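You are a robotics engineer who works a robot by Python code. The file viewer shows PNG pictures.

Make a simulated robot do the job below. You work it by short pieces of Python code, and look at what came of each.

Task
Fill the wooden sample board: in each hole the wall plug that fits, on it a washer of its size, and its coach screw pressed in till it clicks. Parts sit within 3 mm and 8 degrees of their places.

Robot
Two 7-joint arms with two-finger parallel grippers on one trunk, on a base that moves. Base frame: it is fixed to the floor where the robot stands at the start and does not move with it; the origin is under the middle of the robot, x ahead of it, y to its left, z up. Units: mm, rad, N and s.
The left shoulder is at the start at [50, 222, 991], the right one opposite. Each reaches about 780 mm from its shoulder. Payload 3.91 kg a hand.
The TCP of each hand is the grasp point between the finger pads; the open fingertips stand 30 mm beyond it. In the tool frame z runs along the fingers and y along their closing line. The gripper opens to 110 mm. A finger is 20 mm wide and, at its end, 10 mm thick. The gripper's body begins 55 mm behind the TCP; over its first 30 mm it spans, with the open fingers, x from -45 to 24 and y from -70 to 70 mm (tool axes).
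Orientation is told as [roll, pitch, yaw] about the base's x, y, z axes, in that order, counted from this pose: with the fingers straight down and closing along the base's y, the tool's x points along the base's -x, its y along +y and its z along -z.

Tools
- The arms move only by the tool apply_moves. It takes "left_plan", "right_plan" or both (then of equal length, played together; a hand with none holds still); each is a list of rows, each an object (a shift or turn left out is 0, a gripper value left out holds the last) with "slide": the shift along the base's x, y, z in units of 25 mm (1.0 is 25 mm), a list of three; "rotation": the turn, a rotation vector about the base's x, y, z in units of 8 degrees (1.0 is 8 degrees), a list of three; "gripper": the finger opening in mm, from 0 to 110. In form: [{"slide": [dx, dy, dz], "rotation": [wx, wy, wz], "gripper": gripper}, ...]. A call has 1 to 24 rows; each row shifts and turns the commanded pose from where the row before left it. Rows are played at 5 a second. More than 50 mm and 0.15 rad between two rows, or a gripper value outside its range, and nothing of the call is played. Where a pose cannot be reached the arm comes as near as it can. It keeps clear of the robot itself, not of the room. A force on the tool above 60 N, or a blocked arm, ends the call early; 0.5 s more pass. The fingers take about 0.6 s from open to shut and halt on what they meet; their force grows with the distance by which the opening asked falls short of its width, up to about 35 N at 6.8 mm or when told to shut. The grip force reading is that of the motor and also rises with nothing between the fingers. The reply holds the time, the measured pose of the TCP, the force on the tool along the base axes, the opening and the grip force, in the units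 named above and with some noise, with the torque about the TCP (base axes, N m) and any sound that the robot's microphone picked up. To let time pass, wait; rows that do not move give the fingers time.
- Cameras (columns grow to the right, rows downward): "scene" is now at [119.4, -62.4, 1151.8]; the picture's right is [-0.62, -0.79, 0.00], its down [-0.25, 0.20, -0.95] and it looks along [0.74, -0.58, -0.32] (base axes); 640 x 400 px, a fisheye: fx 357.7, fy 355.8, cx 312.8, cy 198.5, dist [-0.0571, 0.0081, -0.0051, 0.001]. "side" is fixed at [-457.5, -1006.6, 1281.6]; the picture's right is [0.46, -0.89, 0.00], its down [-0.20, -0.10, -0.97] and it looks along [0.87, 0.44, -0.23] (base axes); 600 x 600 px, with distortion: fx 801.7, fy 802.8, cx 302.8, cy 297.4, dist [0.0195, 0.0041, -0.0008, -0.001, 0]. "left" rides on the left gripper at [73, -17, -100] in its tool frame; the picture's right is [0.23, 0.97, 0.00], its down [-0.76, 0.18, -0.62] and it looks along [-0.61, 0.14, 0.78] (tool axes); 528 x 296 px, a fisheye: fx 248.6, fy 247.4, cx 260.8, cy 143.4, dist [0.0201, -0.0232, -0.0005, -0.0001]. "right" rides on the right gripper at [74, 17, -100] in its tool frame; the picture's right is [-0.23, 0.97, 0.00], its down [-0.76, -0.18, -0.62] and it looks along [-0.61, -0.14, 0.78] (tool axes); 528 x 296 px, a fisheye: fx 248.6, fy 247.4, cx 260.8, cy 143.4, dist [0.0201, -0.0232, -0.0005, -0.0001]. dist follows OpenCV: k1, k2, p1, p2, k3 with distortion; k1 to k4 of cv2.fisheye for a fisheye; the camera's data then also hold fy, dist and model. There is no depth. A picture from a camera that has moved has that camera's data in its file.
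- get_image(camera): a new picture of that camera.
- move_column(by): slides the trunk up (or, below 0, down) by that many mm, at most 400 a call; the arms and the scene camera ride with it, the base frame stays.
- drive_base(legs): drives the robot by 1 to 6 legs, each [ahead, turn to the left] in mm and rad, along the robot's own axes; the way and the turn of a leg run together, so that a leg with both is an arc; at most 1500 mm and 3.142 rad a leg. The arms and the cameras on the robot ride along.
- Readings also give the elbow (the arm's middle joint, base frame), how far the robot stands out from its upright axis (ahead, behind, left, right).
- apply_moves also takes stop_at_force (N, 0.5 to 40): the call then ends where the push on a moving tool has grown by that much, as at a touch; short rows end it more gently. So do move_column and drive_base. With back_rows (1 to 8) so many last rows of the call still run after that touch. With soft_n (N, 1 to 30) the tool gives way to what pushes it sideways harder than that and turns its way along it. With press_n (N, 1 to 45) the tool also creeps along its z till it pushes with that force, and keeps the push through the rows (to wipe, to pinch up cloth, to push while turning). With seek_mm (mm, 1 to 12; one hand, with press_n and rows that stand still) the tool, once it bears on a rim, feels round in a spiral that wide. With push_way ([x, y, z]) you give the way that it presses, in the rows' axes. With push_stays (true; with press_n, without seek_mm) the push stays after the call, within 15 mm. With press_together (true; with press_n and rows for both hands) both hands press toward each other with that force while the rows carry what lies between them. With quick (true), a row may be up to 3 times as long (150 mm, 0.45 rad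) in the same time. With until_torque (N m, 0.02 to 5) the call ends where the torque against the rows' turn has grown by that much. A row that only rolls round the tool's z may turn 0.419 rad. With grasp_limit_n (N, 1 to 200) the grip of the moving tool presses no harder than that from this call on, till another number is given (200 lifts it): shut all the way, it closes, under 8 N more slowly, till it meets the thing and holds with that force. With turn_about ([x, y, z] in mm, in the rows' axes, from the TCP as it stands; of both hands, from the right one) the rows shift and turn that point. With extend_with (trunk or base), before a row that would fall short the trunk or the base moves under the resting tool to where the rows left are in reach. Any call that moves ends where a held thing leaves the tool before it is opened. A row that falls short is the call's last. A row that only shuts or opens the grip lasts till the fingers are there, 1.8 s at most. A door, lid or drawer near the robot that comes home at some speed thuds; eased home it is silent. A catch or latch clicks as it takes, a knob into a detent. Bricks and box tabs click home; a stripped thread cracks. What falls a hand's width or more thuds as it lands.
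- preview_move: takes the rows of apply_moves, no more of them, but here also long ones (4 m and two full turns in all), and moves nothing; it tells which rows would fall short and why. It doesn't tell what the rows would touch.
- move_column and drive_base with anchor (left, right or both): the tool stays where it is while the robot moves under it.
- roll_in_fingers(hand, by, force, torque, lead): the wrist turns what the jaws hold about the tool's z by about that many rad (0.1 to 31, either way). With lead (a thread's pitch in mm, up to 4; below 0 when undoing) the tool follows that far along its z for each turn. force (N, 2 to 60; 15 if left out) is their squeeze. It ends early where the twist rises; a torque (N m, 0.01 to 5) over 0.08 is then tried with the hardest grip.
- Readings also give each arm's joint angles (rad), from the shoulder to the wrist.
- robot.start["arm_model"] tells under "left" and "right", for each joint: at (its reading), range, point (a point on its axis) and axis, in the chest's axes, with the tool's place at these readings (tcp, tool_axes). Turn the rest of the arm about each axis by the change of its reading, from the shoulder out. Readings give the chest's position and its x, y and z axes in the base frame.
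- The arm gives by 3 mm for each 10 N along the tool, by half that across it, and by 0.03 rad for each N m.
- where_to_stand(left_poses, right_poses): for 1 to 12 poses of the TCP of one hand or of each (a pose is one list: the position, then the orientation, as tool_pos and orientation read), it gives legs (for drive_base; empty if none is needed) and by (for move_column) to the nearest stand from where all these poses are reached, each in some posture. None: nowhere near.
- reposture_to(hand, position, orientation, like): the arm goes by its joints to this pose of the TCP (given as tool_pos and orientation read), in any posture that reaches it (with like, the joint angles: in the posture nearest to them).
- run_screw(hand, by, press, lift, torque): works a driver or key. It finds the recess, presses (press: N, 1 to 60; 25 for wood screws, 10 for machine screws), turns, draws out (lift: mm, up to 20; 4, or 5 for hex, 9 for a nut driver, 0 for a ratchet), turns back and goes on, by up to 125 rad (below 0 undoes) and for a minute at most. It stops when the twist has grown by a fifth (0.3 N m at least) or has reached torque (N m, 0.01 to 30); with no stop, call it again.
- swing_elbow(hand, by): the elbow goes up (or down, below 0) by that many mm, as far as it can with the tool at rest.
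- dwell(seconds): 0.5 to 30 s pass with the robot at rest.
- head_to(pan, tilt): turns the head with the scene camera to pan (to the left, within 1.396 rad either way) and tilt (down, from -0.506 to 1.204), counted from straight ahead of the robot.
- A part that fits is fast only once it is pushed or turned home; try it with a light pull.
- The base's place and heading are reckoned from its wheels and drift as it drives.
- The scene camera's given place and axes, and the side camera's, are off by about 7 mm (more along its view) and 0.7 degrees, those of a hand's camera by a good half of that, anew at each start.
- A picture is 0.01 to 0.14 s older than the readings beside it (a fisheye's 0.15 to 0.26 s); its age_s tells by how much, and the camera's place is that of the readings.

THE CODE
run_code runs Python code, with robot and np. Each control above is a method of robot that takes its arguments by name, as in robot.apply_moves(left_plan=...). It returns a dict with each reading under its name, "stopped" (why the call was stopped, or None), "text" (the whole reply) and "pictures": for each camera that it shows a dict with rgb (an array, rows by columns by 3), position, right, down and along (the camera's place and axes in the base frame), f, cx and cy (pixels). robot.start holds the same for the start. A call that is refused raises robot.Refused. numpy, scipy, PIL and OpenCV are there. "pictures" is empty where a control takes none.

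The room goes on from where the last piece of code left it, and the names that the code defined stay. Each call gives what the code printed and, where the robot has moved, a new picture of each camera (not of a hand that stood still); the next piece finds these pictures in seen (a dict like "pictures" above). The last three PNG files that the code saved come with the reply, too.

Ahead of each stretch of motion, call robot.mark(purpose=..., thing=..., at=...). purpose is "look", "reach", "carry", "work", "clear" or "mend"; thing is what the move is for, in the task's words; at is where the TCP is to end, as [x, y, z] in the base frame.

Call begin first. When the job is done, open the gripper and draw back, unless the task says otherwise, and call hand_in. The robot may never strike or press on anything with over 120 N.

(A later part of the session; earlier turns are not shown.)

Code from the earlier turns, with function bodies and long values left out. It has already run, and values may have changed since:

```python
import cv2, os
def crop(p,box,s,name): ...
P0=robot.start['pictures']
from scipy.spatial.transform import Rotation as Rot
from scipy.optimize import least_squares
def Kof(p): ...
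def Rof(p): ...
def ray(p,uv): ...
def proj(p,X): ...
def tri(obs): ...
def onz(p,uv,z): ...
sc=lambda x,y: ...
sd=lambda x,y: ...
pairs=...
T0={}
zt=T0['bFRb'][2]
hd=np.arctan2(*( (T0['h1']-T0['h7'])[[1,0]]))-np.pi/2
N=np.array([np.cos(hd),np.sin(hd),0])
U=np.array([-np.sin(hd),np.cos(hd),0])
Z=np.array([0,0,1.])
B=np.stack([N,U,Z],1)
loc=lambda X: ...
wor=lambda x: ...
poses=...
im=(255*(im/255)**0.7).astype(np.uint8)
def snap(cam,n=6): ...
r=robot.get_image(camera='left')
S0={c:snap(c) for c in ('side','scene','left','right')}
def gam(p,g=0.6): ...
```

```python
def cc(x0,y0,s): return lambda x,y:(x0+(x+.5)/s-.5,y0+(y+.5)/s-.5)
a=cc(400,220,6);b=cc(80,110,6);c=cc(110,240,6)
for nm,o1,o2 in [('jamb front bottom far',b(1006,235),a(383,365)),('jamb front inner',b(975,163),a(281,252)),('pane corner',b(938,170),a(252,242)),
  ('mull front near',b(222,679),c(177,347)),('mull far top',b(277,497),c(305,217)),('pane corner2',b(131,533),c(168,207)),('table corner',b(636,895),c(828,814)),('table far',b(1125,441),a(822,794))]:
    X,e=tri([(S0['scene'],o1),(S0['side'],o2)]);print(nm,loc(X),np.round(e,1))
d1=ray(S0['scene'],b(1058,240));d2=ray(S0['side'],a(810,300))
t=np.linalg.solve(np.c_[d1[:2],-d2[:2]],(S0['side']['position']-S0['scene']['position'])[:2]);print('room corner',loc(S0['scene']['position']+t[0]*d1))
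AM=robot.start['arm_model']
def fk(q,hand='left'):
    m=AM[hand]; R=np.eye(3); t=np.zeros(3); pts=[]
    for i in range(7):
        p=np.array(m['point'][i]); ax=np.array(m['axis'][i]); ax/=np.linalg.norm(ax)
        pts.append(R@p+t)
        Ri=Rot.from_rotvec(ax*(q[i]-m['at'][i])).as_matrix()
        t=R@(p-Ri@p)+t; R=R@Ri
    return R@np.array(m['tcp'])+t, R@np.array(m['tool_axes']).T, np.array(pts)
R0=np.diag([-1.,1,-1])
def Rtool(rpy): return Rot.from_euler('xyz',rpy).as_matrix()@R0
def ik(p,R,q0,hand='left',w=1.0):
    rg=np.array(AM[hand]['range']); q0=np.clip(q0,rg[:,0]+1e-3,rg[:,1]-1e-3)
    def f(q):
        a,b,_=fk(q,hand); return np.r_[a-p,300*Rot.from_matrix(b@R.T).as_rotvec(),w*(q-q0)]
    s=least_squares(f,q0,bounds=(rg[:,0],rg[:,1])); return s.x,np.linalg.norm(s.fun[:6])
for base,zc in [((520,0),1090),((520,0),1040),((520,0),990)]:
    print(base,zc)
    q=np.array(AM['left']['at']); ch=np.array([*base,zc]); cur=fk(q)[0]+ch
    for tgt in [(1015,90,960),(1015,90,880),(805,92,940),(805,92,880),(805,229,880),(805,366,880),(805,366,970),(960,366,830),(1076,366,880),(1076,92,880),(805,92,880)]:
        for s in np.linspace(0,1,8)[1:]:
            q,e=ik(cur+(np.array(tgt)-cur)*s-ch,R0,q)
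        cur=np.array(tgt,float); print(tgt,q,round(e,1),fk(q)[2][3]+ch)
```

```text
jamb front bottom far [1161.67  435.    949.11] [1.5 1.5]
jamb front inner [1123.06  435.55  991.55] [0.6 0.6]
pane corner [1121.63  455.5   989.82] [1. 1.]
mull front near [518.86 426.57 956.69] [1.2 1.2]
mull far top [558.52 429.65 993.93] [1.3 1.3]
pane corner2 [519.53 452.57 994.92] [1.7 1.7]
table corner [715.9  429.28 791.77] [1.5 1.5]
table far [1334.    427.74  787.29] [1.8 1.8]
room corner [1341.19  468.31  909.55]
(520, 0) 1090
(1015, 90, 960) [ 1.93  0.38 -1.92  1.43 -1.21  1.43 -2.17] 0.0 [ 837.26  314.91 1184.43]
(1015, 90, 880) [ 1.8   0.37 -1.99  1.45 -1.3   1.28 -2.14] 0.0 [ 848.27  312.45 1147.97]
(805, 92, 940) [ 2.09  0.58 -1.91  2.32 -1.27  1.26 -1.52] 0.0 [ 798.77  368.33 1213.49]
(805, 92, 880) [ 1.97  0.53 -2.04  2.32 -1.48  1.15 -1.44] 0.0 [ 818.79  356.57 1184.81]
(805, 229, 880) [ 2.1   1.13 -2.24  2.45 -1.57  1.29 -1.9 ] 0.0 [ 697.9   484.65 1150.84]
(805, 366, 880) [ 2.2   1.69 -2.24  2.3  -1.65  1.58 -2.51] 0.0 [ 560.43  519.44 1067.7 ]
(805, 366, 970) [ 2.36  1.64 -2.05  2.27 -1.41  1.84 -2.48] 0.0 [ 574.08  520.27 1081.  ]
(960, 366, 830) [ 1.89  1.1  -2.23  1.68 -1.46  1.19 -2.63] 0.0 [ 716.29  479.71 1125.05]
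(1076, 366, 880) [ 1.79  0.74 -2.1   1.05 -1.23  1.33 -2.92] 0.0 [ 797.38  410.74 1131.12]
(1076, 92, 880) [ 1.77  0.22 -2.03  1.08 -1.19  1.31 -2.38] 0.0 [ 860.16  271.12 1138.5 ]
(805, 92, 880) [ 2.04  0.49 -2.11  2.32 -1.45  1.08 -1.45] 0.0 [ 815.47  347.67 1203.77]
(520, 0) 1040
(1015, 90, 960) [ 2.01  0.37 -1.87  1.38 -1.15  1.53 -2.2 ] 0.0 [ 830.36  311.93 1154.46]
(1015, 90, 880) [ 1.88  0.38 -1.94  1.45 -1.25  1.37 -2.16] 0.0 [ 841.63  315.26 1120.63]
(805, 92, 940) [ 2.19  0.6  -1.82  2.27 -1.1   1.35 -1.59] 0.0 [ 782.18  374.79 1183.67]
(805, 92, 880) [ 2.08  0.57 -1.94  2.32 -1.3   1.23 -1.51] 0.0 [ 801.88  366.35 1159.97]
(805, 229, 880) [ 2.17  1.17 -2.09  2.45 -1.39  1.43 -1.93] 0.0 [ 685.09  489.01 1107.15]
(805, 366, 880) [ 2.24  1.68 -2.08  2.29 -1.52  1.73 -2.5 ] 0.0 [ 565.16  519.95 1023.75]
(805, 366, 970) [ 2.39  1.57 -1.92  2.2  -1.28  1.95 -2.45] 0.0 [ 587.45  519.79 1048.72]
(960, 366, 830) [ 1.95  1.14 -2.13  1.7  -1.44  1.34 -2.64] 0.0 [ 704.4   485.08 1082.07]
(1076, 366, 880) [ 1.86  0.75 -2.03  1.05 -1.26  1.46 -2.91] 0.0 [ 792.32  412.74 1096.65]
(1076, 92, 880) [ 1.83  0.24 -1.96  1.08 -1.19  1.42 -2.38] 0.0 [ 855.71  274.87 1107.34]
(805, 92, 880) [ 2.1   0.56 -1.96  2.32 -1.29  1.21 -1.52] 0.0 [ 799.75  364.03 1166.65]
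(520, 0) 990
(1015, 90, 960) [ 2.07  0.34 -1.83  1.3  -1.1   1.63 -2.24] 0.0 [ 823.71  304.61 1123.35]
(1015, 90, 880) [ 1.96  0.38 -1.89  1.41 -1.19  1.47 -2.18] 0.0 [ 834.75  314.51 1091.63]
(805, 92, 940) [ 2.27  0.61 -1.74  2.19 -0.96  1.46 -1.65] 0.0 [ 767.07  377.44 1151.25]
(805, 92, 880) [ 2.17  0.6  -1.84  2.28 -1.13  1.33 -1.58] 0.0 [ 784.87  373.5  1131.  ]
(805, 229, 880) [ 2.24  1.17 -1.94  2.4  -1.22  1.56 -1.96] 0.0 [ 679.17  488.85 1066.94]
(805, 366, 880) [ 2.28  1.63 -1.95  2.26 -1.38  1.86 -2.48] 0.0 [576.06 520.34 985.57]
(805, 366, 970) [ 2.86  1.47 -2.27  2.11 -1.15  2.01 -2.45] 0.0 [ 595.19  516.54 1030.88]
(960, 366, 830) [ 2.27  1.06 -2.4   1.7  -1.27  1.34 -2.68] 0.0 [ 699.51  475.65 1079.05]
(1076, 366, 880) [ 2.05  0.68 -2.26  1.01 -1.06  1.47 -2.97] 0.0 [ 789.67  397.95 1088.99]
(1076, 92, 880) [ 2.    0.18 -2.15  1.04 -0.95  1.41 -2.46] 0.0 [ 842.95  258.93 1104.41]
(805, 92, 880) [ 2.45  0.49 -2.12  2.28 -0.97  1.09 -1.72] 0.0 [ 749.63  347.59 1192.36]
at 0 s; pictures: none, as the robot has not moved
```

```python
def ik_el(p,R,q0,dirv,marg=0.08):
    rg=np.array(AM['left']['range'])+[marg,-marg]; q0=np.clip(q0,rg[:,0]+1e-3,rg[:,1]-1e-3)
    def f(q):
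        a,b,pt=fk(q); return np.r_[a-p,300*Rot.from_matrix(b@R.T).as_rotvec(),0.02*((pt[3]-pt[1])@dirv)]
    s=least_squares(f,q0,bounds=(rg[:,0],rg[:,1])); return s.x,np.linalg.norm(s.fun[:6])
for sh,h,zc in [((565,125),-0.18,1090),((565,125),0.0,1090),((565,125),0.0,1030),((565,125),0.0,1160),((565,125),0.12,1090)]:
    Rz=Rot.from_euler('z',h).as_matrix(); ch=np.array([*sh,zc])-Rz@[50,222,0]; print(sh,h,zc,'base',ch)
    q=np.array([2.3,.4,-2.3,2,-1,1,-2])
    for tgt in [(805,92,940),(805,137,965),(805,137,880),(805,229,880),(805,274,965),(805,366,880),(805,366,950),(960,366,830),(1076,366,872),(1076,92,880)]:
        q,e=ik_el(Rz.T@(np.array(tgt)-ch),Rz.T@R0,q,Rz.T@[0,1,0])
        print('  ',tgt,q,round(e,1),Rz@fk(q)[2][3]+ch)
```

```text
(565, 125) -0.18 1090 base [ 476.06  -84.46 1090.  ]
   (805, 92, 940) [ 2.55  1.03 -2.49  2.41 -1.27  1.24 -1.85] 0.1 [ 712.25  350.64 1218.24]
   (805, 137, 965) [ 2.68  1.28 -2.49  2.4  -1.26  1.5  -1.99] 0.1 [ 671.25  392.35 1169.3 ]
   (805, 137, 880) [ 2.34  1.31 -2.49  2.43 -1.58  1.33 -1.93] 0.1 [ 688.9   391.98 1139.25]
   (805, 229, 880) [ 2.53  1.85 -2.49  2.35 -1.72  1.75 -2.36] 0.1 [ 589.    414.74 1022.66]
   (805, 274, 965) [ 2.22  1.82 -1.86  2.25 -1.47  1.93 -2.49] 0.0 [ 578.39  420.78 1052.7 ]
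   (805, 366, 880) [ 2.28  2.06 -2.09  2.04 -1.79  1.82 -2.92] 0.2 [ 527.49  407.74 1002.25]
   (805, 366, 950) [ 2.1   1.95 -1.76  2.03 -1.61  1.93 -2.87] 0.0 [ 539.08  418.1  1040.23]
   (960, 366, 830) [ 1.47  1.42 -1.68  1.45 -1.57  1.35 -2.92] 4.7 [ 678.92  400.69 1081.26]
   (1076, 366, 872) [ 1.58  1.1  -1.7   1.06 -1.57  1.43 -2.92] 44.4 [ 760.48  350.46 1089.49]
   (1076, 92, 880) [ 1.97  0.5  -2.49  1.15 -0.9   1.13 -2.63] 0.0 [ 836.48  209.36 1180.42]
(565, 125) 0.0 1090 base [ 515.  -97. 1090.]
   (805, 92, 940) [ 2.56  0.77 -2.49  2.41 -1.16  1.04 -1.93] 0.1 [ 700.    322.54 1268.25]
   (805, 137, 965) [ 2.65  1.03 -2.49  2.4  -1.17  1.29 -2.07] 0.1 [ 656.35  373.4  1227.81]
   (805, 137, 880) [ 2.31  1.05 -2.49  2.43 -1.52  1.15 -1.93] 0.1 [ 693.54  376.64 1185.9 ]
   (805, 229, 880) [ 2.39  1.54 -2.49  2.35 -1.62  1.48 -2.34] 0.0 [ 591.98  422.15 1095.68]
   (805, 274, 965) [ 2.8   1.68 -2.49  2.25 -1.45  1.87 -2.5 ] 0.0 [ 573.53  422.41 1066.86]
   (805, 366, 880) [ 2.58  1.94 -2.42  2.04 -1.79  1.82 -2.92] 0.2 [ 527.5   407.74 1002.21]
   (805, 366, 950) [ 2.47  1.81 -2.15  2.03 -1.61  1.93 -2.87] 0.0 [ 539.08  418.1  1040.23]
   (960, 366, 830) [ 1.52  1.24 -1.74  1.45 -1.57  1.35 -2.92] 4.7 [ 678.91  400.68 1081.25]
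   (1076, 366, 872) [ 1.58  0.92 -1.7   1.06 -1.57  1.43 -2.92] 44.4 [ 760.46  350.44 1089.5 ]
   (1076, 92, 880) [ 1.97  0.3  -2.49  1.15 -0.82  1.1  -2.66] 0.0 [ 836.22  201.2  1188.  ]
(565, 125) 0.0 1030 base [ 515.  -97. 1030.]
   (805, 92, 940) [ 2.78  0.74 -2.49  2.35 -0.91  1.15 -2.08] 0.1 [ 660.36  317.74 1236.82]
   (805, 137, 965) [ 2.85  0.97 -2.49  2.32 -0.95  1.39 -2.17] 0.1 [ 631.44  363.91 1195.98]
   (805, 137, 880) [ 2.56  1.04 -2.49  2.42 -1.27  1.25 -2.03] 0.1 [ 667.15  375.63 1155.67]
   (805, 229, 880) [ 2.63  1.52 -2.49  2.34 -1.44  1.65 -2.34] 0.0 [ 591.6   421.85 1045.25]
   (805, 274, 965) [ 2.89  1.54 -2.43  2.17 -1.27  1.93 -2.48] 3.7 [ 585.41  422.16 1048.41]
   (805, 366, 880) [ 2.53  1.84 -2.22  2.03 -1.64  1.93 -2.88] 0.0 [538.49 416.31 970.87]
   (805, 366, 950) [ 0.7   1.9  -0.52  1.97 -1.26  1.66 -2.92] 0.1 [ 521.37  409.64 1108.31]
   (960, 366, 830) [ 1.58  1.27 -1.62  1.48 -1.57  1.53 -2.92] 4.1 [ 673.02  403.18 1030.23]
   (1076, 366, 872) [ 1.68  0.93 -1.66  1.07 -1.57  1.56 -2.92] 45.8 [ 758.38  351.41 1049.3 ]
   (1076, 92, 880) [ 2.09  0.3  -2.49  1.15 -0.76  1.21 -2.69] 0.0 [ 823.46  200.42 1158.39]
(565, 125) 0.0 1160 base [ 515.  -97. 1160.]
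   (805, 92, 940) [ 2.28  0.77 -2.49  2.42 -1.5   0.97 -1.74] 0.1 [ 744.84  322.92 1292.32]
   (805, 137, 965) [ 2.37  1.05 -2.49  2.43 -1.46  1.18 -1.95] 0.3 [ 687.04  376.86 1263.51]
   (805, 137, 880) [ 2.02  1.01 -2.49  2.37 -1.79  1.04 -1.83] 0.1 [ 724.31  370.13 1219.76]
   (805, 229, 880) [ 2.09  1.46 -2.49  2.3  -1.8   1.24 -2.29] 0.0 [ 611.84  419.61 1168.45]
   (805, 274, 965) [ 2.54  1.73 -2.49  2.27 -1.64  1.69 -2.53] 0.0 [ 558.56  421.04 1122.88]
   (805, 366, 880) [ 2.33  1.87 -2.49  1.99 -1.83  1.5  -2.91] 0.1 [ 521.33  413.33 1096.63]
   (805, 366, 950) [ 2.58  1.94 -2.42  2.04 -1.79  1.82 -2.92] 0.2 [ 527.5   407.74 1072.21]
   (960, 366, 830) [ 1.41  1.18 -1.83  1.38 -1.57  1.16 -2.92] 7.1 [ 693.95  392.87 1134.18]
   (1076, 366, 872) [ 1.46  0.89 -1.75  1.02 -1.57  1.28 -2.92] 46.5 [ 765.78  344.29 1134.93]
   (1076, 92, 880) [ 1.82  0.28 -2.49  1.1  -0.88  1.   -2.65] 0.0 [ 849.34  196.11 1215.36]
(565, 125) 0.12 1090 base [ 541.94 -101.39 1090.  ]
   (805, 92, 940) [ 2.59  0.59 -2.49  2.41 -1.07  0.91 -2.  ] 0.1 [ 691.24  296.46 1298.98]
   (805, 137, 965) [ 2.65  0.86 -2.49  2.4  -1.1   1.16 -2.13] 0.1 [ 647.82  353.7  1262.82]
   (805, 137, 880) [ 2.31  0.87 -2.49  2.43 -1.48  1.04 -1.94] 0.1 [ 696.58  362.3  1214.12]
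   (805, 229, 880) [ 2.34  1.35 -2.49  2.35 -1.57  1.35 -2.33] 0.0 [ 596.58  418.69 1132.53]
   (805, 274, 965) [ 2.7   1.48 -2.49  2.25 -1.37  1.69 -2.53] 0.0 [ 559.99  422.09 1117.75]
   (805, 366, 880) [ 2.5   1.73 -2.49  2.04 -1.68  1.64 -2.89] 0.0 [ 521.45  417.82 1052.32]
   (805, 366, 950) [ 2.75  1.71 -2.49  2.03 -1.57  1.86 -2.87] 0.0 [ 533.41  420.04 1058.11]
   (960, 366, 830) [ 1.54  1.12 -1.75  1.45 -1.57  1.35 -2.92] 4.7 [ 678.91  400.67 1081.25]
   (1076, 366, 872) [ 1.58  0.8  -1.7   1.06 -1.57  1.43 -2.92] 44.4 [ 760.45  350.43 1089.49]
   (1076, 92, 880) [ 1.98  0.17 -2.49  1.15 -0.77  1.08 -2.68] 0.0 [ 836.01  195.35 1192.76]
at 0 s; pictures: none, as the robot has not moved
```

```python
q=np.array(AM['left']['at'])
for q4 in [0.035,0.15,0.3,0.45,0.6,0.8,2.3,2.4,2.45,2.513]:
    q[3]=q4; pt=fk(q)[2]; print(q4,np.linalg.norm(pt[5]-pt[1]))
R180=Rtool([0,0,np.pi])
tg=[(1015,90,1000),(1015,90,880),(805,92,940),(805,92,876),(805,137,965),(805,137,876),(805,229,876),(805,274,965),(805,366,876),(805,366,950),(960,366,830),(1076,366,872),(1076,366,910),(1076,92,890),(960,92,830)]
for sh,h,zc,q0 in [((585,78),-0.6,990,[-0.3,2.2,0.6,1.5,-0.8,1.3,0.5]),((578,70),-0.3,1090,[1.8,.8,-1.8,1.5,-1.2,1.5,0.8])]:
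    Rz=Rot.from_euler('z',h).as_matrix(); ch=np.array([*sh,zc])-Rz@[50,222,0]; print(sh,h,zc,'base',ch)
    q,e=ik(Rz.T@(np.array(tg[0])-ch),Rz.T@R180,np.array(q0)); cur=np.array(tg[0],float)
    for tgt in tg:
        for s in np.linspace(0,1,8)[1:]:
            q,e=ik(Rz.T@(cur+(np.array(tgt)-cur)*s-ch),Rz.T@R180,q)
        cur=np.array(tgt,float); print('  ',tgt,q,round(e,1),Rz@fk(q)[2][3]+ch)
```

```text
0.035 586.1861715857167
0.15 586.9213590654966
0.3 584.9660429721725
0.45 579.7227140484584
0.6 571.2208763586821
0.8 554.9015997692726
2.3 275.7548601778508
2.4 249.53233358377065
2.45 236.18482407209206
2.513 219.15998831138376
(585, 78) -0.6 990 base [418.38 -76.99 990.  ]
   (1015, 90, 1000) [-0.24  2.19  0.26  1.4  -0.97  1.64  0.61] 0.0 [ 770.52  240.42 1158.05]
   (1015, 90, 880) [-0.32  2.05  0.16  1.6  -1.12  1.38  0.7 ] 0.0 [ 785.67  259.45 1115.93]
   (805, 92, 940) [ 0.66  2.25 -0.35  2.36 -0.91  1.47  1.01] 0.0 [ 637.94  327.09 1145.52]
   (805, 92, 876) [ 0.62  2.21 -0.54  2.46 -1.11  1.29  1.07] 0.0 [ 654.64  328.12 1137.07]
   (805, 137, 965) [ 0.82  2.36 -0.49  2.28 -0.88  1.57  0.81] 0.0 [ 594.55  334.4  1142.3 ]
   (805, 137, 876) [ 0.81  2.31 -0.78  2.44 -1.13  1.31  0.87] 0.0 [ 609.82  339.6  1131.35]
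   (805, 229, 876) [ 0.97  2.49 -1.08  2.29 -1.15  1.33  0.47] 0.0 [ 545.47  340.35 1126.48]
   (805, 274, 965) [ 0.99  2.57 -0.9   2.05 -1.    1.61  0.26] 0.0 [ 523.14  332.78 1132.38]
   (805, 366, 876) [ 1.12  2.53 -1.31  1.91 -1.23  1.44  0.01] 0.0 [ 518.22  348.95 1095.57]
   (805, 366, 950) [ 1.05  2.56 -1.1   1.82 -1.11  1.62 -0.03] 0.0 [ 518.31  339.35 1117.52]
   (960, 366, 830) [ 0.92  2.01 -1.19  1.4  -1.28  1.41  0.02] 0.0 [ 674.5   353.5  1061.72]
   (1076, 366, 872) [ 1.38  1.35 -0.73  0.57 -2.16  1.86 -0.29] 0.0 [813.39 270.08 989.58]
   (1076, 366, 910) [ 1.65  1.28 -0.78  0.45 -2.37  1.93 -0.37] 0.0 [ 824.67  254.47 1011.72]
   (1076, 92, 890) [ 1.27  1.14 -0.79  1.24 -1.87  2.01  0.58] 0.0 [845.42 221.3  963.69]
   (960, 92, 830) [ 0.94  1.55 -0.83  1.89 -1.55  1.68  0.93] 0.0 [772.92 309.83 988.98]
(578, 70) -0.3 1090 base [ 464.63 -127.31 1090.  ]
   (1015, 90, 1000) [ 1.99  1.08 -1.82  1.54 -1.38  1.7   0.75] 0.0 [ 792.16  269.16 1149.29]
   (1015, 90, 880) [ 1.78  1.11 -1.91  1.59 -1.48  1.41  0.76] 0.0 [ 795.67  272.72 1113.85]
   (805, 92, 940) [ 1.99  1.59 -1.8   2.47 -1.43  1.69  1.19] 0.0 [ 681.03  350.07 1092.  ]
   (805, 92, 876) [ 1.84  1.59 -1.95  2.48 -1.66  1.51  1.19] 0.0 [ 678.62  350.93 1085.93]
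   (805, 137, 965) [ 2.04  1.74 -1.71  2.42 -1.37  1.84  1.01] 0.0 [ 641.7   361.13 1074.31]
   (805, 137, 876) [ 1.86  1.78 -1.94  2.44 -1.67  1.56  0.97] 0.0 [ 626.26  363.83 1070.13]
   (805, 229, 876) [ 1.85  2.05 -1.86  2.29 -1.69  1.63  0.56] 0.0 [ 550.42  364.62 1051.42]
   (805, 274, 965) [ 1.93  2.05 -1.55  2.16 -1.52  1.94  0.42] 0.0 [ 552.09  364.42 1048.84]
   (805, 366, 876) [ 1.88  2.17 -1.78  1.9  -1.72  1.67  0.04] 0.0 [ 517.48  357.9  1040.07]
   (805, 366, 950) [ 1.89  2.12 -1.55  1.89 -1.64  1.9   0.06] 0.0 [ 531.35  361.7  1047.78]
   (960, 366, 830) [ 1.76  1.59 -2.    1.31 -1.51  1.34  0.02] 0.0 [ 678.82  350.82 1084.14]
   (1076, 366, 872) [ 1.62  1.04 -1.94  0.45 -1.26  1.45 -0.32] 0.0 [ 809.62  258.13 1090.51]
   (1076, 366, 910) [ 1.72  1.05 -1.96  0.46 -1.31  1.53 -0.31] 0.0 [ 807.51  259.89 1107.53]
   (1076, 92, 890) [ 1.79  0.93 -1.96  1.25 -1.38  1.41  0.58] 0.0 [ 826.77  231.3  1123.56]
   (960, 92, 830) [ 1.77  1.21 -2.05  1.83 -1.58  1.27  0.9 ] 0.0 [ 773.18  295.24 1104.89]
at 0 s; pictures: none, as the robot has not moved
```

```python
robot.mark(purpose='reach',thing='wall plugs on the bench',at=list(wor((864,-243,1260))))
r=robot.drive_base(legs=[[0,-1.096],[493,0]]); print(r['text'])
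if not r['stopped']:
    r=robot.move_column(by=110); print(r['stopped'])
    r=robot.head_to(pan=0.95,tilt=0.72); print(r['text'])
```

```text
time: 5.8
left_tool_pos: [402.7, -813.4, 1149.8]
left_orientation: [-0.002, 0.002, -1.098]
left_force: [0.0, 0.3, -0.1]
left_torque: [-0.01, -0.01, 0.02]
left_grip_width: 109.9
left_grip_force: 0.0
left_joint angles: [2.381, -0.024, -1.641, 0.853, -0.862, 2.011, -2.126]
left_elbow: [519.2, -587.4, 1205.9]
right_tool_pos: [18.1, -862.2, 1150.1]
right_orientation: [0.0, 0.0, -1.096]
right_force: [0.1, 0.1, -0.2]
right_torque: [-0.02, 0.0, 0.0]
right_grip_width: 109.8
right_grip_force: 0.0
right_joint angles: [0.211, 2.349, 0.333, 1.573, -0.709, 2.011, -2.885]
right_elbow: [-142.8, -662.0, 1203.1]
trunk travel left (down, up): [-233.0, 249.0]
robot x, y, heading: [231.0, -446.5, -1.091]
stands out: [450.0, 293.0, 293.0, 499.0]
chest position: [229.4, -446.9, 992.0]
chest axes: [[0.4564, -0.8898, 0.0001], [0.8898, 0.4564, 0.0], [-0.0001, 0.0001, 1.0]]
head pan, tilt: [-0.667, 0.328]
None
time: 9.8
left_tool_pos: [402.8, -813.0, 1259.4]
left_orientation: [-0.002, 0.001, -1.098]
left_force: [0.2, 0.7, -0.6]
left_torque: [0.0, -0.01, 0.0]
left_grip_width: 109.9
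left_grip_force: 0.0
left_joint angles: [2.382, -0.024, -1.641, 0.853, -0.86, 2.011, -2.126]
left_elbow: [518.7, -584.9, 1314.0]
right_tool_pos: [18.3, -863.1, 1259.4]
right_orientation: [0.0, 0.0, -1.096]
right_force: [-0.1, 0.5, 1.1]
right_torque: [0.0, 0.03, 0.01]
right_grip_width: 109.8
right_grip_force: 0.1
right_joint angles: [0.213, 2.349, 0.333, 1.573, -0.71, 2.011, -2.885]
right_elbow: [-139.1, -665.8, 1311.1]
trunk travel left (down, up): [-343.0, 139.0]
robot x, y, heading: [231.2, -446.9, -1.091]
stands out: [450.0, 293.0, 293.0, 499.0]
chest position: [231.1, -447.7, 1100.9]
chest axes: [[0.4564, -0.8898, 0.0], [0.8898, 0.4564, 0.0], [0.0, 0.0, 1.0]]
head pan, tilt: [0.948, 0.719]
at 10 s; pictures: scene, right, left, side
```

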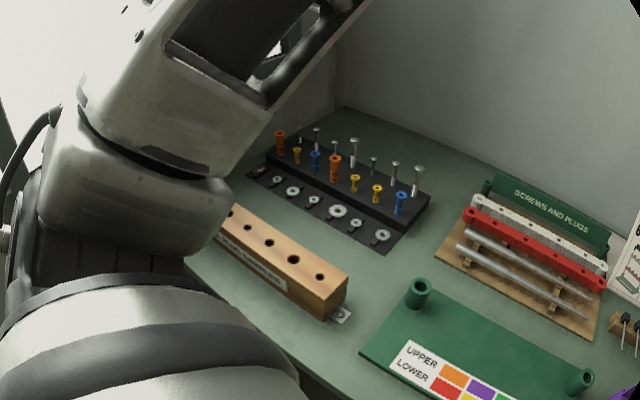

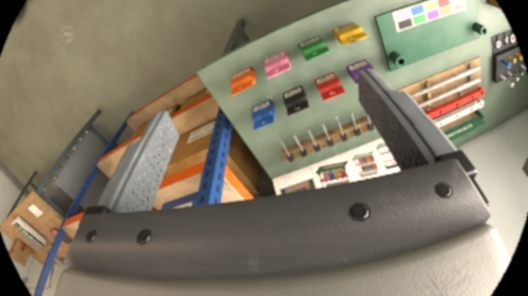

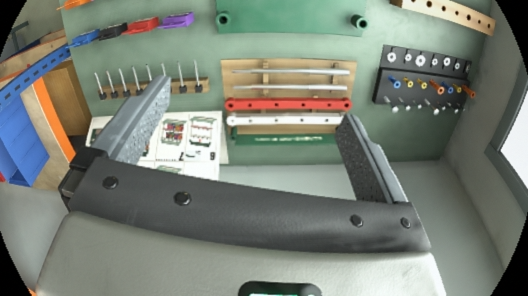

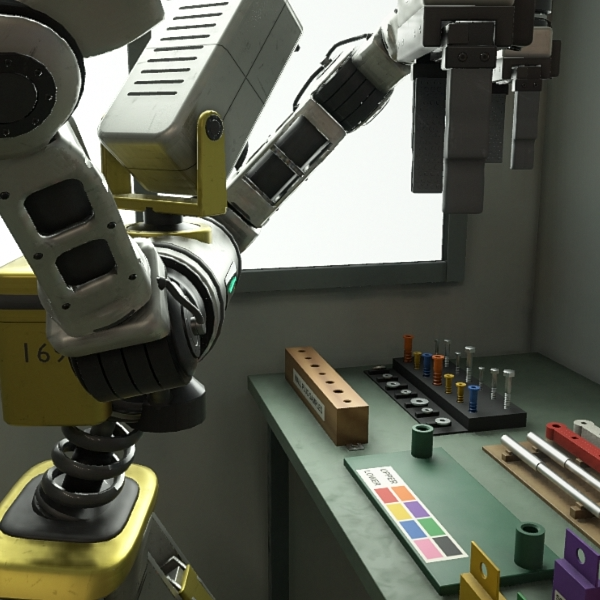

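```python
last=r
S1={c:snap(c) for c in ('side','scene','left','right')}
print(loc(r['chest position']),loc(r['left_tool_pos']),loc(S1['scene']['position']),S1['side']['position'],S1['side']['along'])
crop(gam(S1['scene'],.7),(210,115,440,325),5,'a.png')
crop(gam(S1['left'],.9),(360,0,510,130),8,'b.png')
```

```text
[ 487.37 -127.71 1100.9 ] [ 873.76 -244.46 1259.4 ] [ 595.38  -81.1  1223.4 ] [ -457.5 -1006.6  1281.6] [ 0.87  0.44 -0.23]
at 10 s; pictures: a.png, b.png
```

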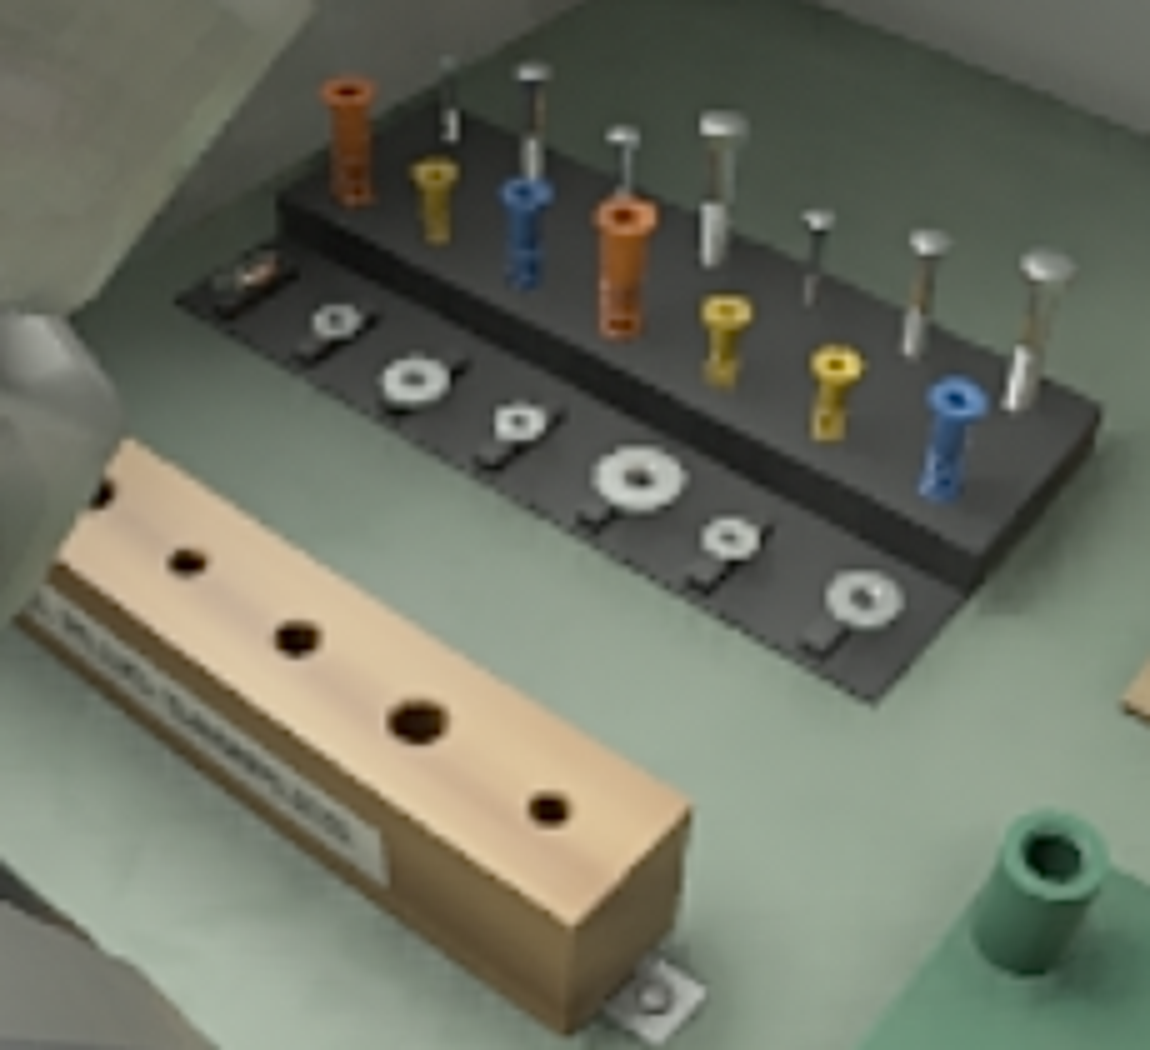

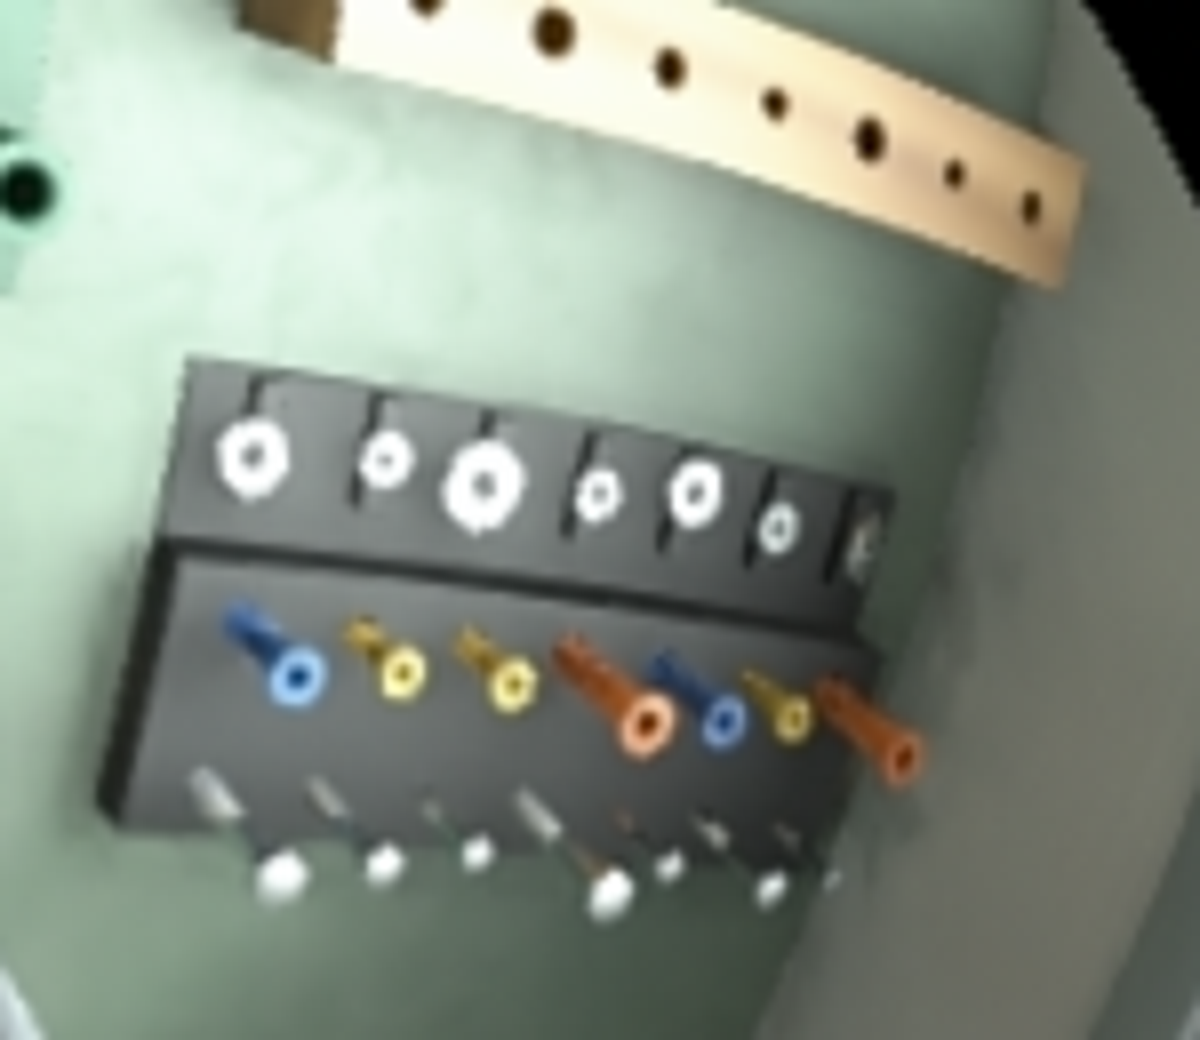

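```python
a=cc(210,115,5);b=cc(360,0,8)
O1={'h4':((187,562),(775,103)),'h5':((297,638),(670,67)),'h6':((417,722),(553,32)),
'p1':((348,92),(903,757)),'p2':((436,173),(792,719)),'p3':((526,192),(724,720)),'p4':((626,216),(647,723)),'p5':((727,311),(513,684)),'p6':((836,364),(402,672)),'p7':((957,399),(297,676)),
'w2':((337,321),(778,527)),'w3':((415,379),(696,493)),'w4':((519,421),(599,494)),'w5':((639,477),(484,485)),'w6':((730,537),(386,459)),'w7':((864,598),(253,457)),
's2':((533,70),(771,889)),'s3':((623,135),(669,866)),'s4':((723,122),(611,894)),'s5':((818,218),(478,853)),'s6':((930,240),(385,864)),'s7':((1047,264),(283,876))}
T1={}
for k,(u1,u2) in O1.items():
    X,e=tri([(S1['scene'],a(*u1)),(S1['left'],b(*u2))]);T1[k]=loc(X);print(k,loc(X),np.round(e,1), loc(X)-loc(T0[k]) if k in T0 else '')
print(loc(np.array(r['chest position'])+np.array([50,222,0])@np.array(r['chest axes'])))
```

```text
h4 [817.03 229.23 843.35] [0.1 0.1] [11.79  0.36 -8.27]
h5 [816.2  181.64 844.27] [0.2 0.2] [11.44 -1.12 -7.17]
h6 [815.76 135.41 843.16] [0.2 0.2] [10.79 -2.05 -8.05]
p1 [1034.74  369.4   853.15] [0. 0.] [ 19.29   6.35 -12.09]
p2 [1034.42  321.77  832.79] [0.2 0.2] [ 18.1    3.38 -12.64]
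p3 [1032.62  274.1   844.68] [0.3 0.3] [ 17.59   2.39 -10.44]
p4 [1031.92  227.01  855.05] [0. 0.] [ 16.31   0.15 -10.6 ]
p5 [1031.95  180.71  833.91] [0.2 0.2] [ 15.34  -1.35 -11.11]
p6 [1031.16  133.8   834.02] [0.6 0.6] [ 14.79  -2.34 -11.17]
p7 [1030.42   86.53  844.55] [0.4 0.4] [ 14.04  -3.14 -10.59]
w2 [973.86 321.41 794.72] [0.1 0.1] 
w3 [966.46 273.71 795.23] [0.2 0.2] [ 15.93   1.06 -10.44]
w4 [973.36 228.84 794.16] [0.2 0.2] 
w5 [975.96 176.37 795.21] [0.3 0.3] [13.6  -1.88 -9.59]
w6 [971.46 134.16 795.04] [0.6 0.6] 
w7 [975.85  82.73 795.22] [0.5 0.5] [12.33 -4.66 -9.36]
s2 [1094.78  321.17  853.76] [0.3 0.3] [19.89  1.65 -9.31]
s3 [1094.74  274.7   840.93] [0.2 0.2] 
s4 [1092.12  225.97  867.47] [0.3 0.3] [15.6  -1.67 -8.12]
s5 [1092.5   180.63  842.88] [0.2 0.2] [15.92 -1.02 -8.9 ]
s6 [1090.62  132.5   856.12] [0.3 0.3] [13.87 -4.15 -7.43]
s7 [1089.03   85.5   868.68] [0.5 0.5] [12.11 -5.06 -5.67]
[ 592.54   74.1  1100.9 ]
at 10 s; pictures: none, as the robot has not moved
```

```python
np.set_printoptions(precision=4)
for P,rr in ((P0,robot.start),(S0,robot.start),(seen,r),(S1,r)):
    for h in ('left','right'):
        if h not in P: continue
        R=Rtool(rr[h+'_orientation']); print(h,P[h]['position'],(P[h]['position']-rr[h+'_tool_pos'])@R,P[h]['right']@R,P[h]['along']@R)
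print(repr(r['left_tool_pos']),repr(r['left_orientation']))
print(os.listdir('pics')[-10:])
np.set_printoptions(precision=2)
```

```text
left [ 328.7  -30.7 1250.6] [  75.6345  -17.1484 -100.0515] [ 0.2278  0.9737 -0.001 ] [-0.6052  0.1423  0.7832]
right [ 199.3 -361.  1252.7] [  73.1014   17.3013 -101.3097] [-0.2263  0.9741  0.0015] [-0.6076 -0.1423  0.7815]
left [ 328.7  -30.7 1250.6] [  75.6345  -17.1484 -100.0515] [ 0.2278  0.9737 -0.001 ] [-0.6052  0.1423  0.7832]
right [ 199.3 -361.  1252.7] [  73.1014   17.3013 -101.3097] [-0.2263  0.9741  0.0015] [-0.6076 -0.1423  0.7815]
left [ 353.2 -755.4 1360.2] [  73.9687  -18.1305 -100.69  ] [ 0.2295  0.9734 -0.0014] [-0.608   0.1444  0.7807]
right [   1.3 -789.9 1362.2] [  72.8747   18.3444 -102.8   ] [-0.2292  0.9734 -0.0003] [-0.606  -0.1425  0.7826]
left [ 353.2 -755.4 1360.2] [  73.9687  -18.1305 -100.69  ] [ 0.2295  0.9734 -0.0014] [-0.608   0.1444  0.7807]
right [   1.3 -789.9 1362.2] [  72.8747   18.3444 -102.8   ] [-0.2292  0.9734 -0.0003] [-0.606  -0.1425  0.7826]
[402.8, -813.0, 1259.4] [-0.002, 0.001, -1.098]
['054_right.json', '034_side.png', '003_left.png', '021_left.png', '001_scene.json', '025_right.png', '000_right.json', '043_scene.png', '000_side.png', '012_scene.json']
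at 10 s; pictures: none, as the robot has not moved
```

```python
def Rl(yaw,pitch=0,roll=0): return Rot.from_euler('xyz',[roll,pitch,0]).as_matrix()@Rtool([0,0,yaw])   # local tool axes
def meas(r): return loc(r['left_tool_pos']), B.T@Rtool(r['left_orientation'])
cmdp,cmdR=meas(last); cmdg=110.; LOG=[]
def mkrows(pts,R=None,g=None,v=30.,w=0.14,gspan=(0,1),rspan=(0,1),blend=12.,nmin=2,ease=True):
    P=[cmdp]+[np.array(p,float) for p in pts]
    Q=[P[0]]
    for i in range(1,len(P)-1):
        a,b,c=P[i-1],P[i],P[i+1]; la,lc=np.linalg.norm(b-a),np.linalg.norm(c-b); d=min(blend,la/2,lc/2)
        s,e=b+(a-b)/max(la,1e-9)*d,b+(c-b)/max(lc,1e-9)*d
        Q+=[(1-t)**2*s+2*t*(1-t)*b+t*t*e for t in np.linspace(0,1,9)]
    Q=np.array(Q+[P[-1]]); L=np.r_[0,np.cumsum(np.linalg.norm(np.diff(Q,axis=0),axis=1)+1e-9)]
    rv=np.zeros(3) if R is None else Rot.from_matrix(R@cmdR.T).as_rotvec()
    for n in range(nmin,25):
        k=np.arange(n); wt=np.minimum(1,np.minimum(k+1,n-k)/3.) if ease else np.ones(n)
        s=np.r_[0,np.cumsum(wt)/wt.sum()]; sr=np.clip((s-rspan[0])/(rspan[1]-rspan[0]),0,1)
        if np.diff(s).max()*L[-1]<=v and np.diff(sr).max()*np.linalg.norm(rv)<=w: break
    X=np.stack([np.interp(s*L[-1],L,Q[:,j]) for j in range(3)],1); rows=[]
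    for i in range(n):
        row={'slide':(wor(X[i+1]-X[i])/25).tolist(),'rotation':(wor(rv*(sr[i+1]-sr[i]))/np.radians(8)).tolist()}
        if g is not None and s[i+1]>gspan[0]-1e-9: row['gripper']=float(g)
        rows.append(row)
    return rows
def show(r,tag=''):
    p,R=meas(r); e=Rot.from_matrix(R@cmdR.T).as_rotvec()
    print(f"{tag} t={r['time']} p={p} d={p-cmdp} e(mrad)={np.round(e*1000)} F={loc(r['left_force'])} w={r['left_grip_width']} gf={r['left_grip_force']} el={np.round(loc(r['left_elbow']))} ch={r['chest position'][2]} stop={r['stopped']}")
    std=('time','left_','right_','trunk','robot x','stands','chest','head')
    for l in r['text'].split('\n'):
        if not l.startswith(std) or 'mean' in l and not l.startswith('right'): print('   >',l)
def play(rows,tag='',**kw):
    global last,cmdp,cmdR,cmdg
    r=robot.apply_moves(left_plan=rows,**kw); last=r
    for row in rows:
        cmdp=cmdp+loc(row.get('slide',[0,0,0]))*25; cmdR=Rot.from_rotvec(loc(row.get('rotation',[0,0,0]))*np.radians(8)).as_matrix()@cmdR; cmdg=row.get('gripper',cmdg)
    show(r,tag); LOG.append((tag,cmdp.copy(),cmdR.copy(),{k:v for k,v in r.items() if k!='pictures'}))
    if r['stopped'] or 'press_n' in kw or 'soft_n' in kw: cmdp=meas(r)[0]
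    return r
def go(pts,R=None,g=None,tag='go',kw={},**k):
    return play(mkrows(pts,R,g,**k),tag,**kw)
V=[]
def look(n=8,tag=''):
    p=snap('left',n); p['tp'],p['tR']=meas(last); p['cp'],p['cR']=cmdp.copy(),cmdR.copy(); p['w']=last['left_grip_width']; p['tag']=tag; V.append(p); return p
p=S1['left'];p['tp'],p['tR']=meas(last);p['cp'],p['cR']=cmdp.copy(),cmdR.copy();p['w']=110;p['tag']='start';V.append(p)
rows=mkrows([(975,30,1090)],Rl(1.75)); print(len(rows),robot.preview_move(left_plan=rows)['text'])
robot.mark(purpose='reach',thing='blue wall plug',at=list(wor((1022,88,878))))
r=play(rows); print(r['left_joint angles'],list(r['pictures']))
p=look(); crop(p,(0,0,528,296),3,'a.png')
```

```text
17 every row is in reach
 t=13.5 p=[ 974.01   28.83 1089.9 ] d=[-0.99 -1.17 -0.1 ] e(mrad)=[-2.  3.  2.] F=[-0.13 -0.15 -0.2 ] w=109.9 gf=0.1 el=[ 783.  243. 1257.] ch=1100.8 stop=None
   > left joints allow a turn about the tool's z of: [2.618, -3.491]
[2.466, 0.846, -2.213, 1.656, -1.019, 1.62, -0.496] []
at 14 s; pictures: scene, left, side, a.png
```

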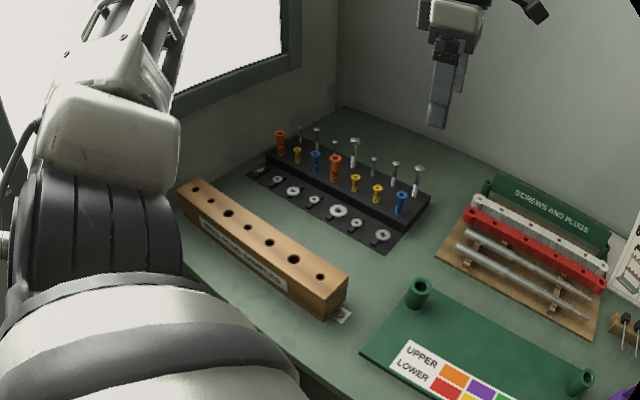

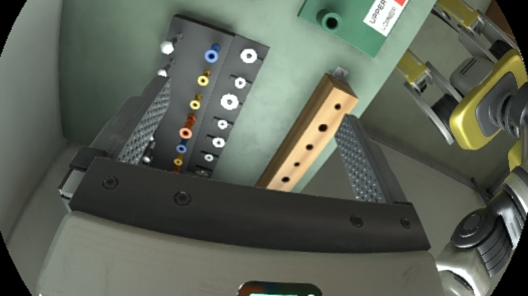

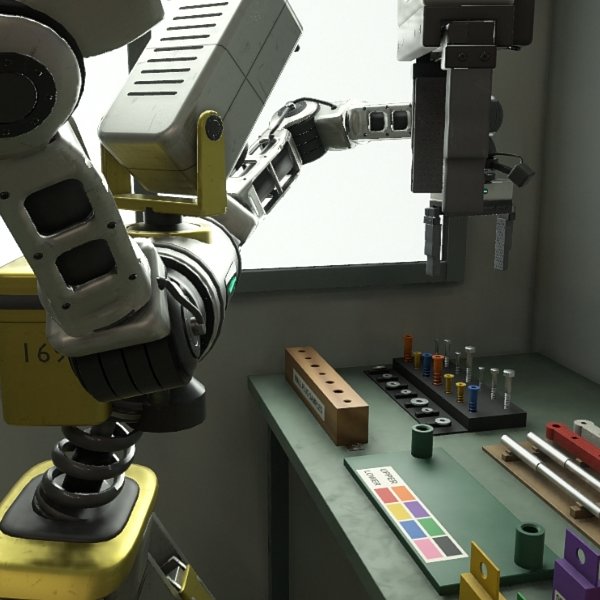

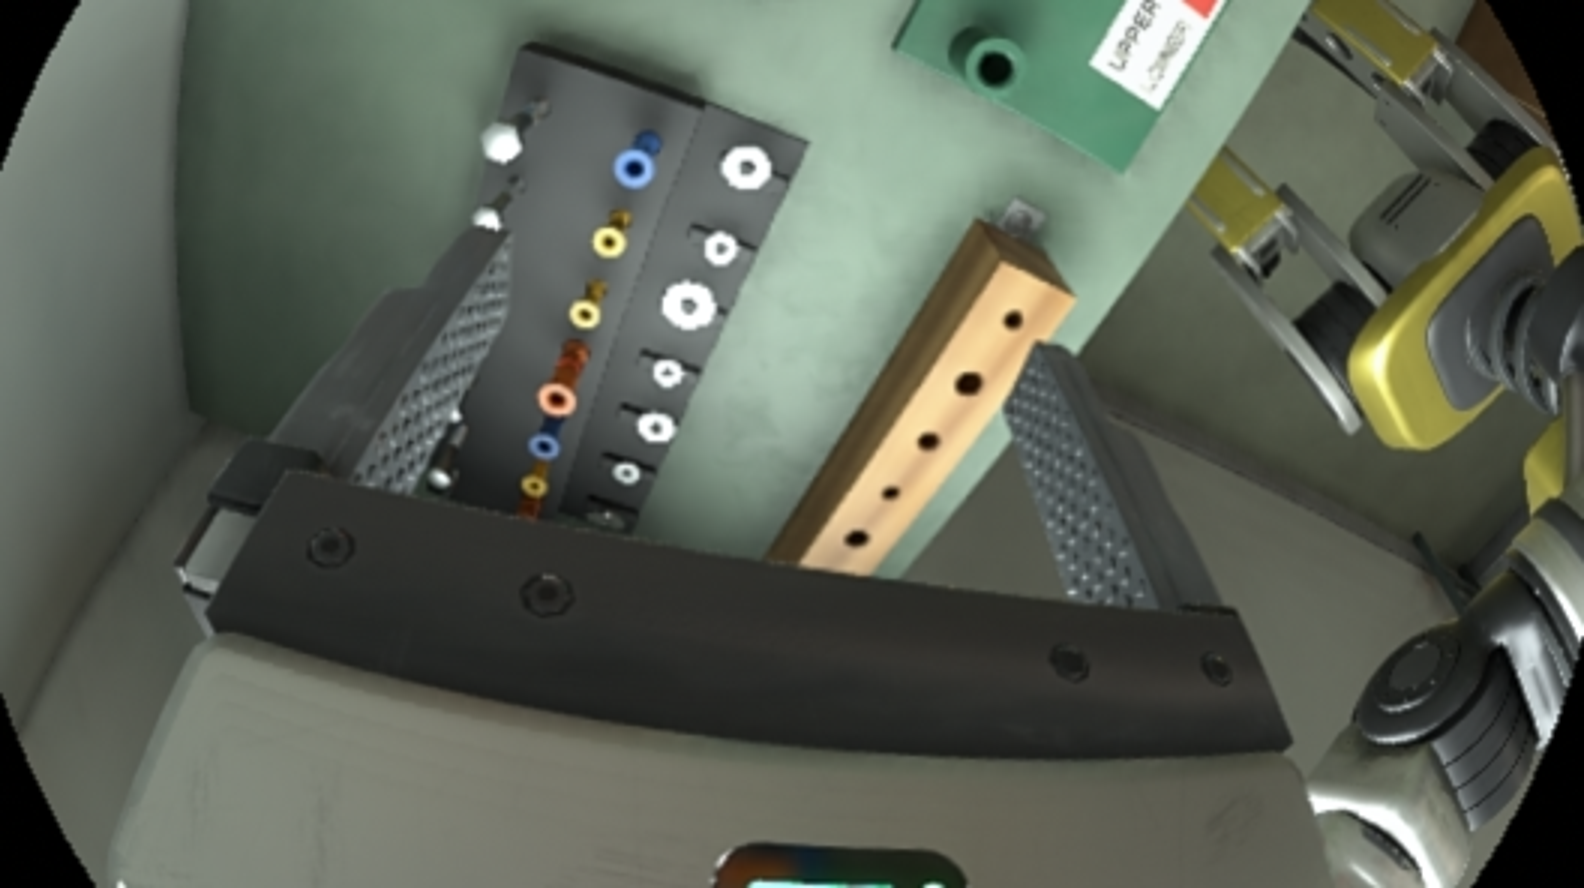

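```python
S2={c:snap(c,8) for c in ('scene',)}
r=go([(1010,76,985)],Rl(2.75),v=25); print(r['left_joint angles'])
p=look(); crop(p,(0,0,528,296),3,'a.png')
crop(gam(S2['scene'],.7),(165,115,440,325),5,'b.png')
```

```text
go t=15.9 p=[1009.99   75.69  984.7 ] d=[-0.01 -0.31 -0.3 ] e(mrad)=[-0.  8.  5.] F=[0.18 0.65 0.6 ] w=109.9 gf=0.0 el=[ 799.  268. 1190.] ch=1101.1 stop=None
   > left joints allow a turn about the tool's z of: [3.316, -2.618]
[2.169, 1.009, -2.14, 1.656, -1.264, 1.504, 0.421]
at 16 s; pictures: scene, left, side, a.png, b.png
```

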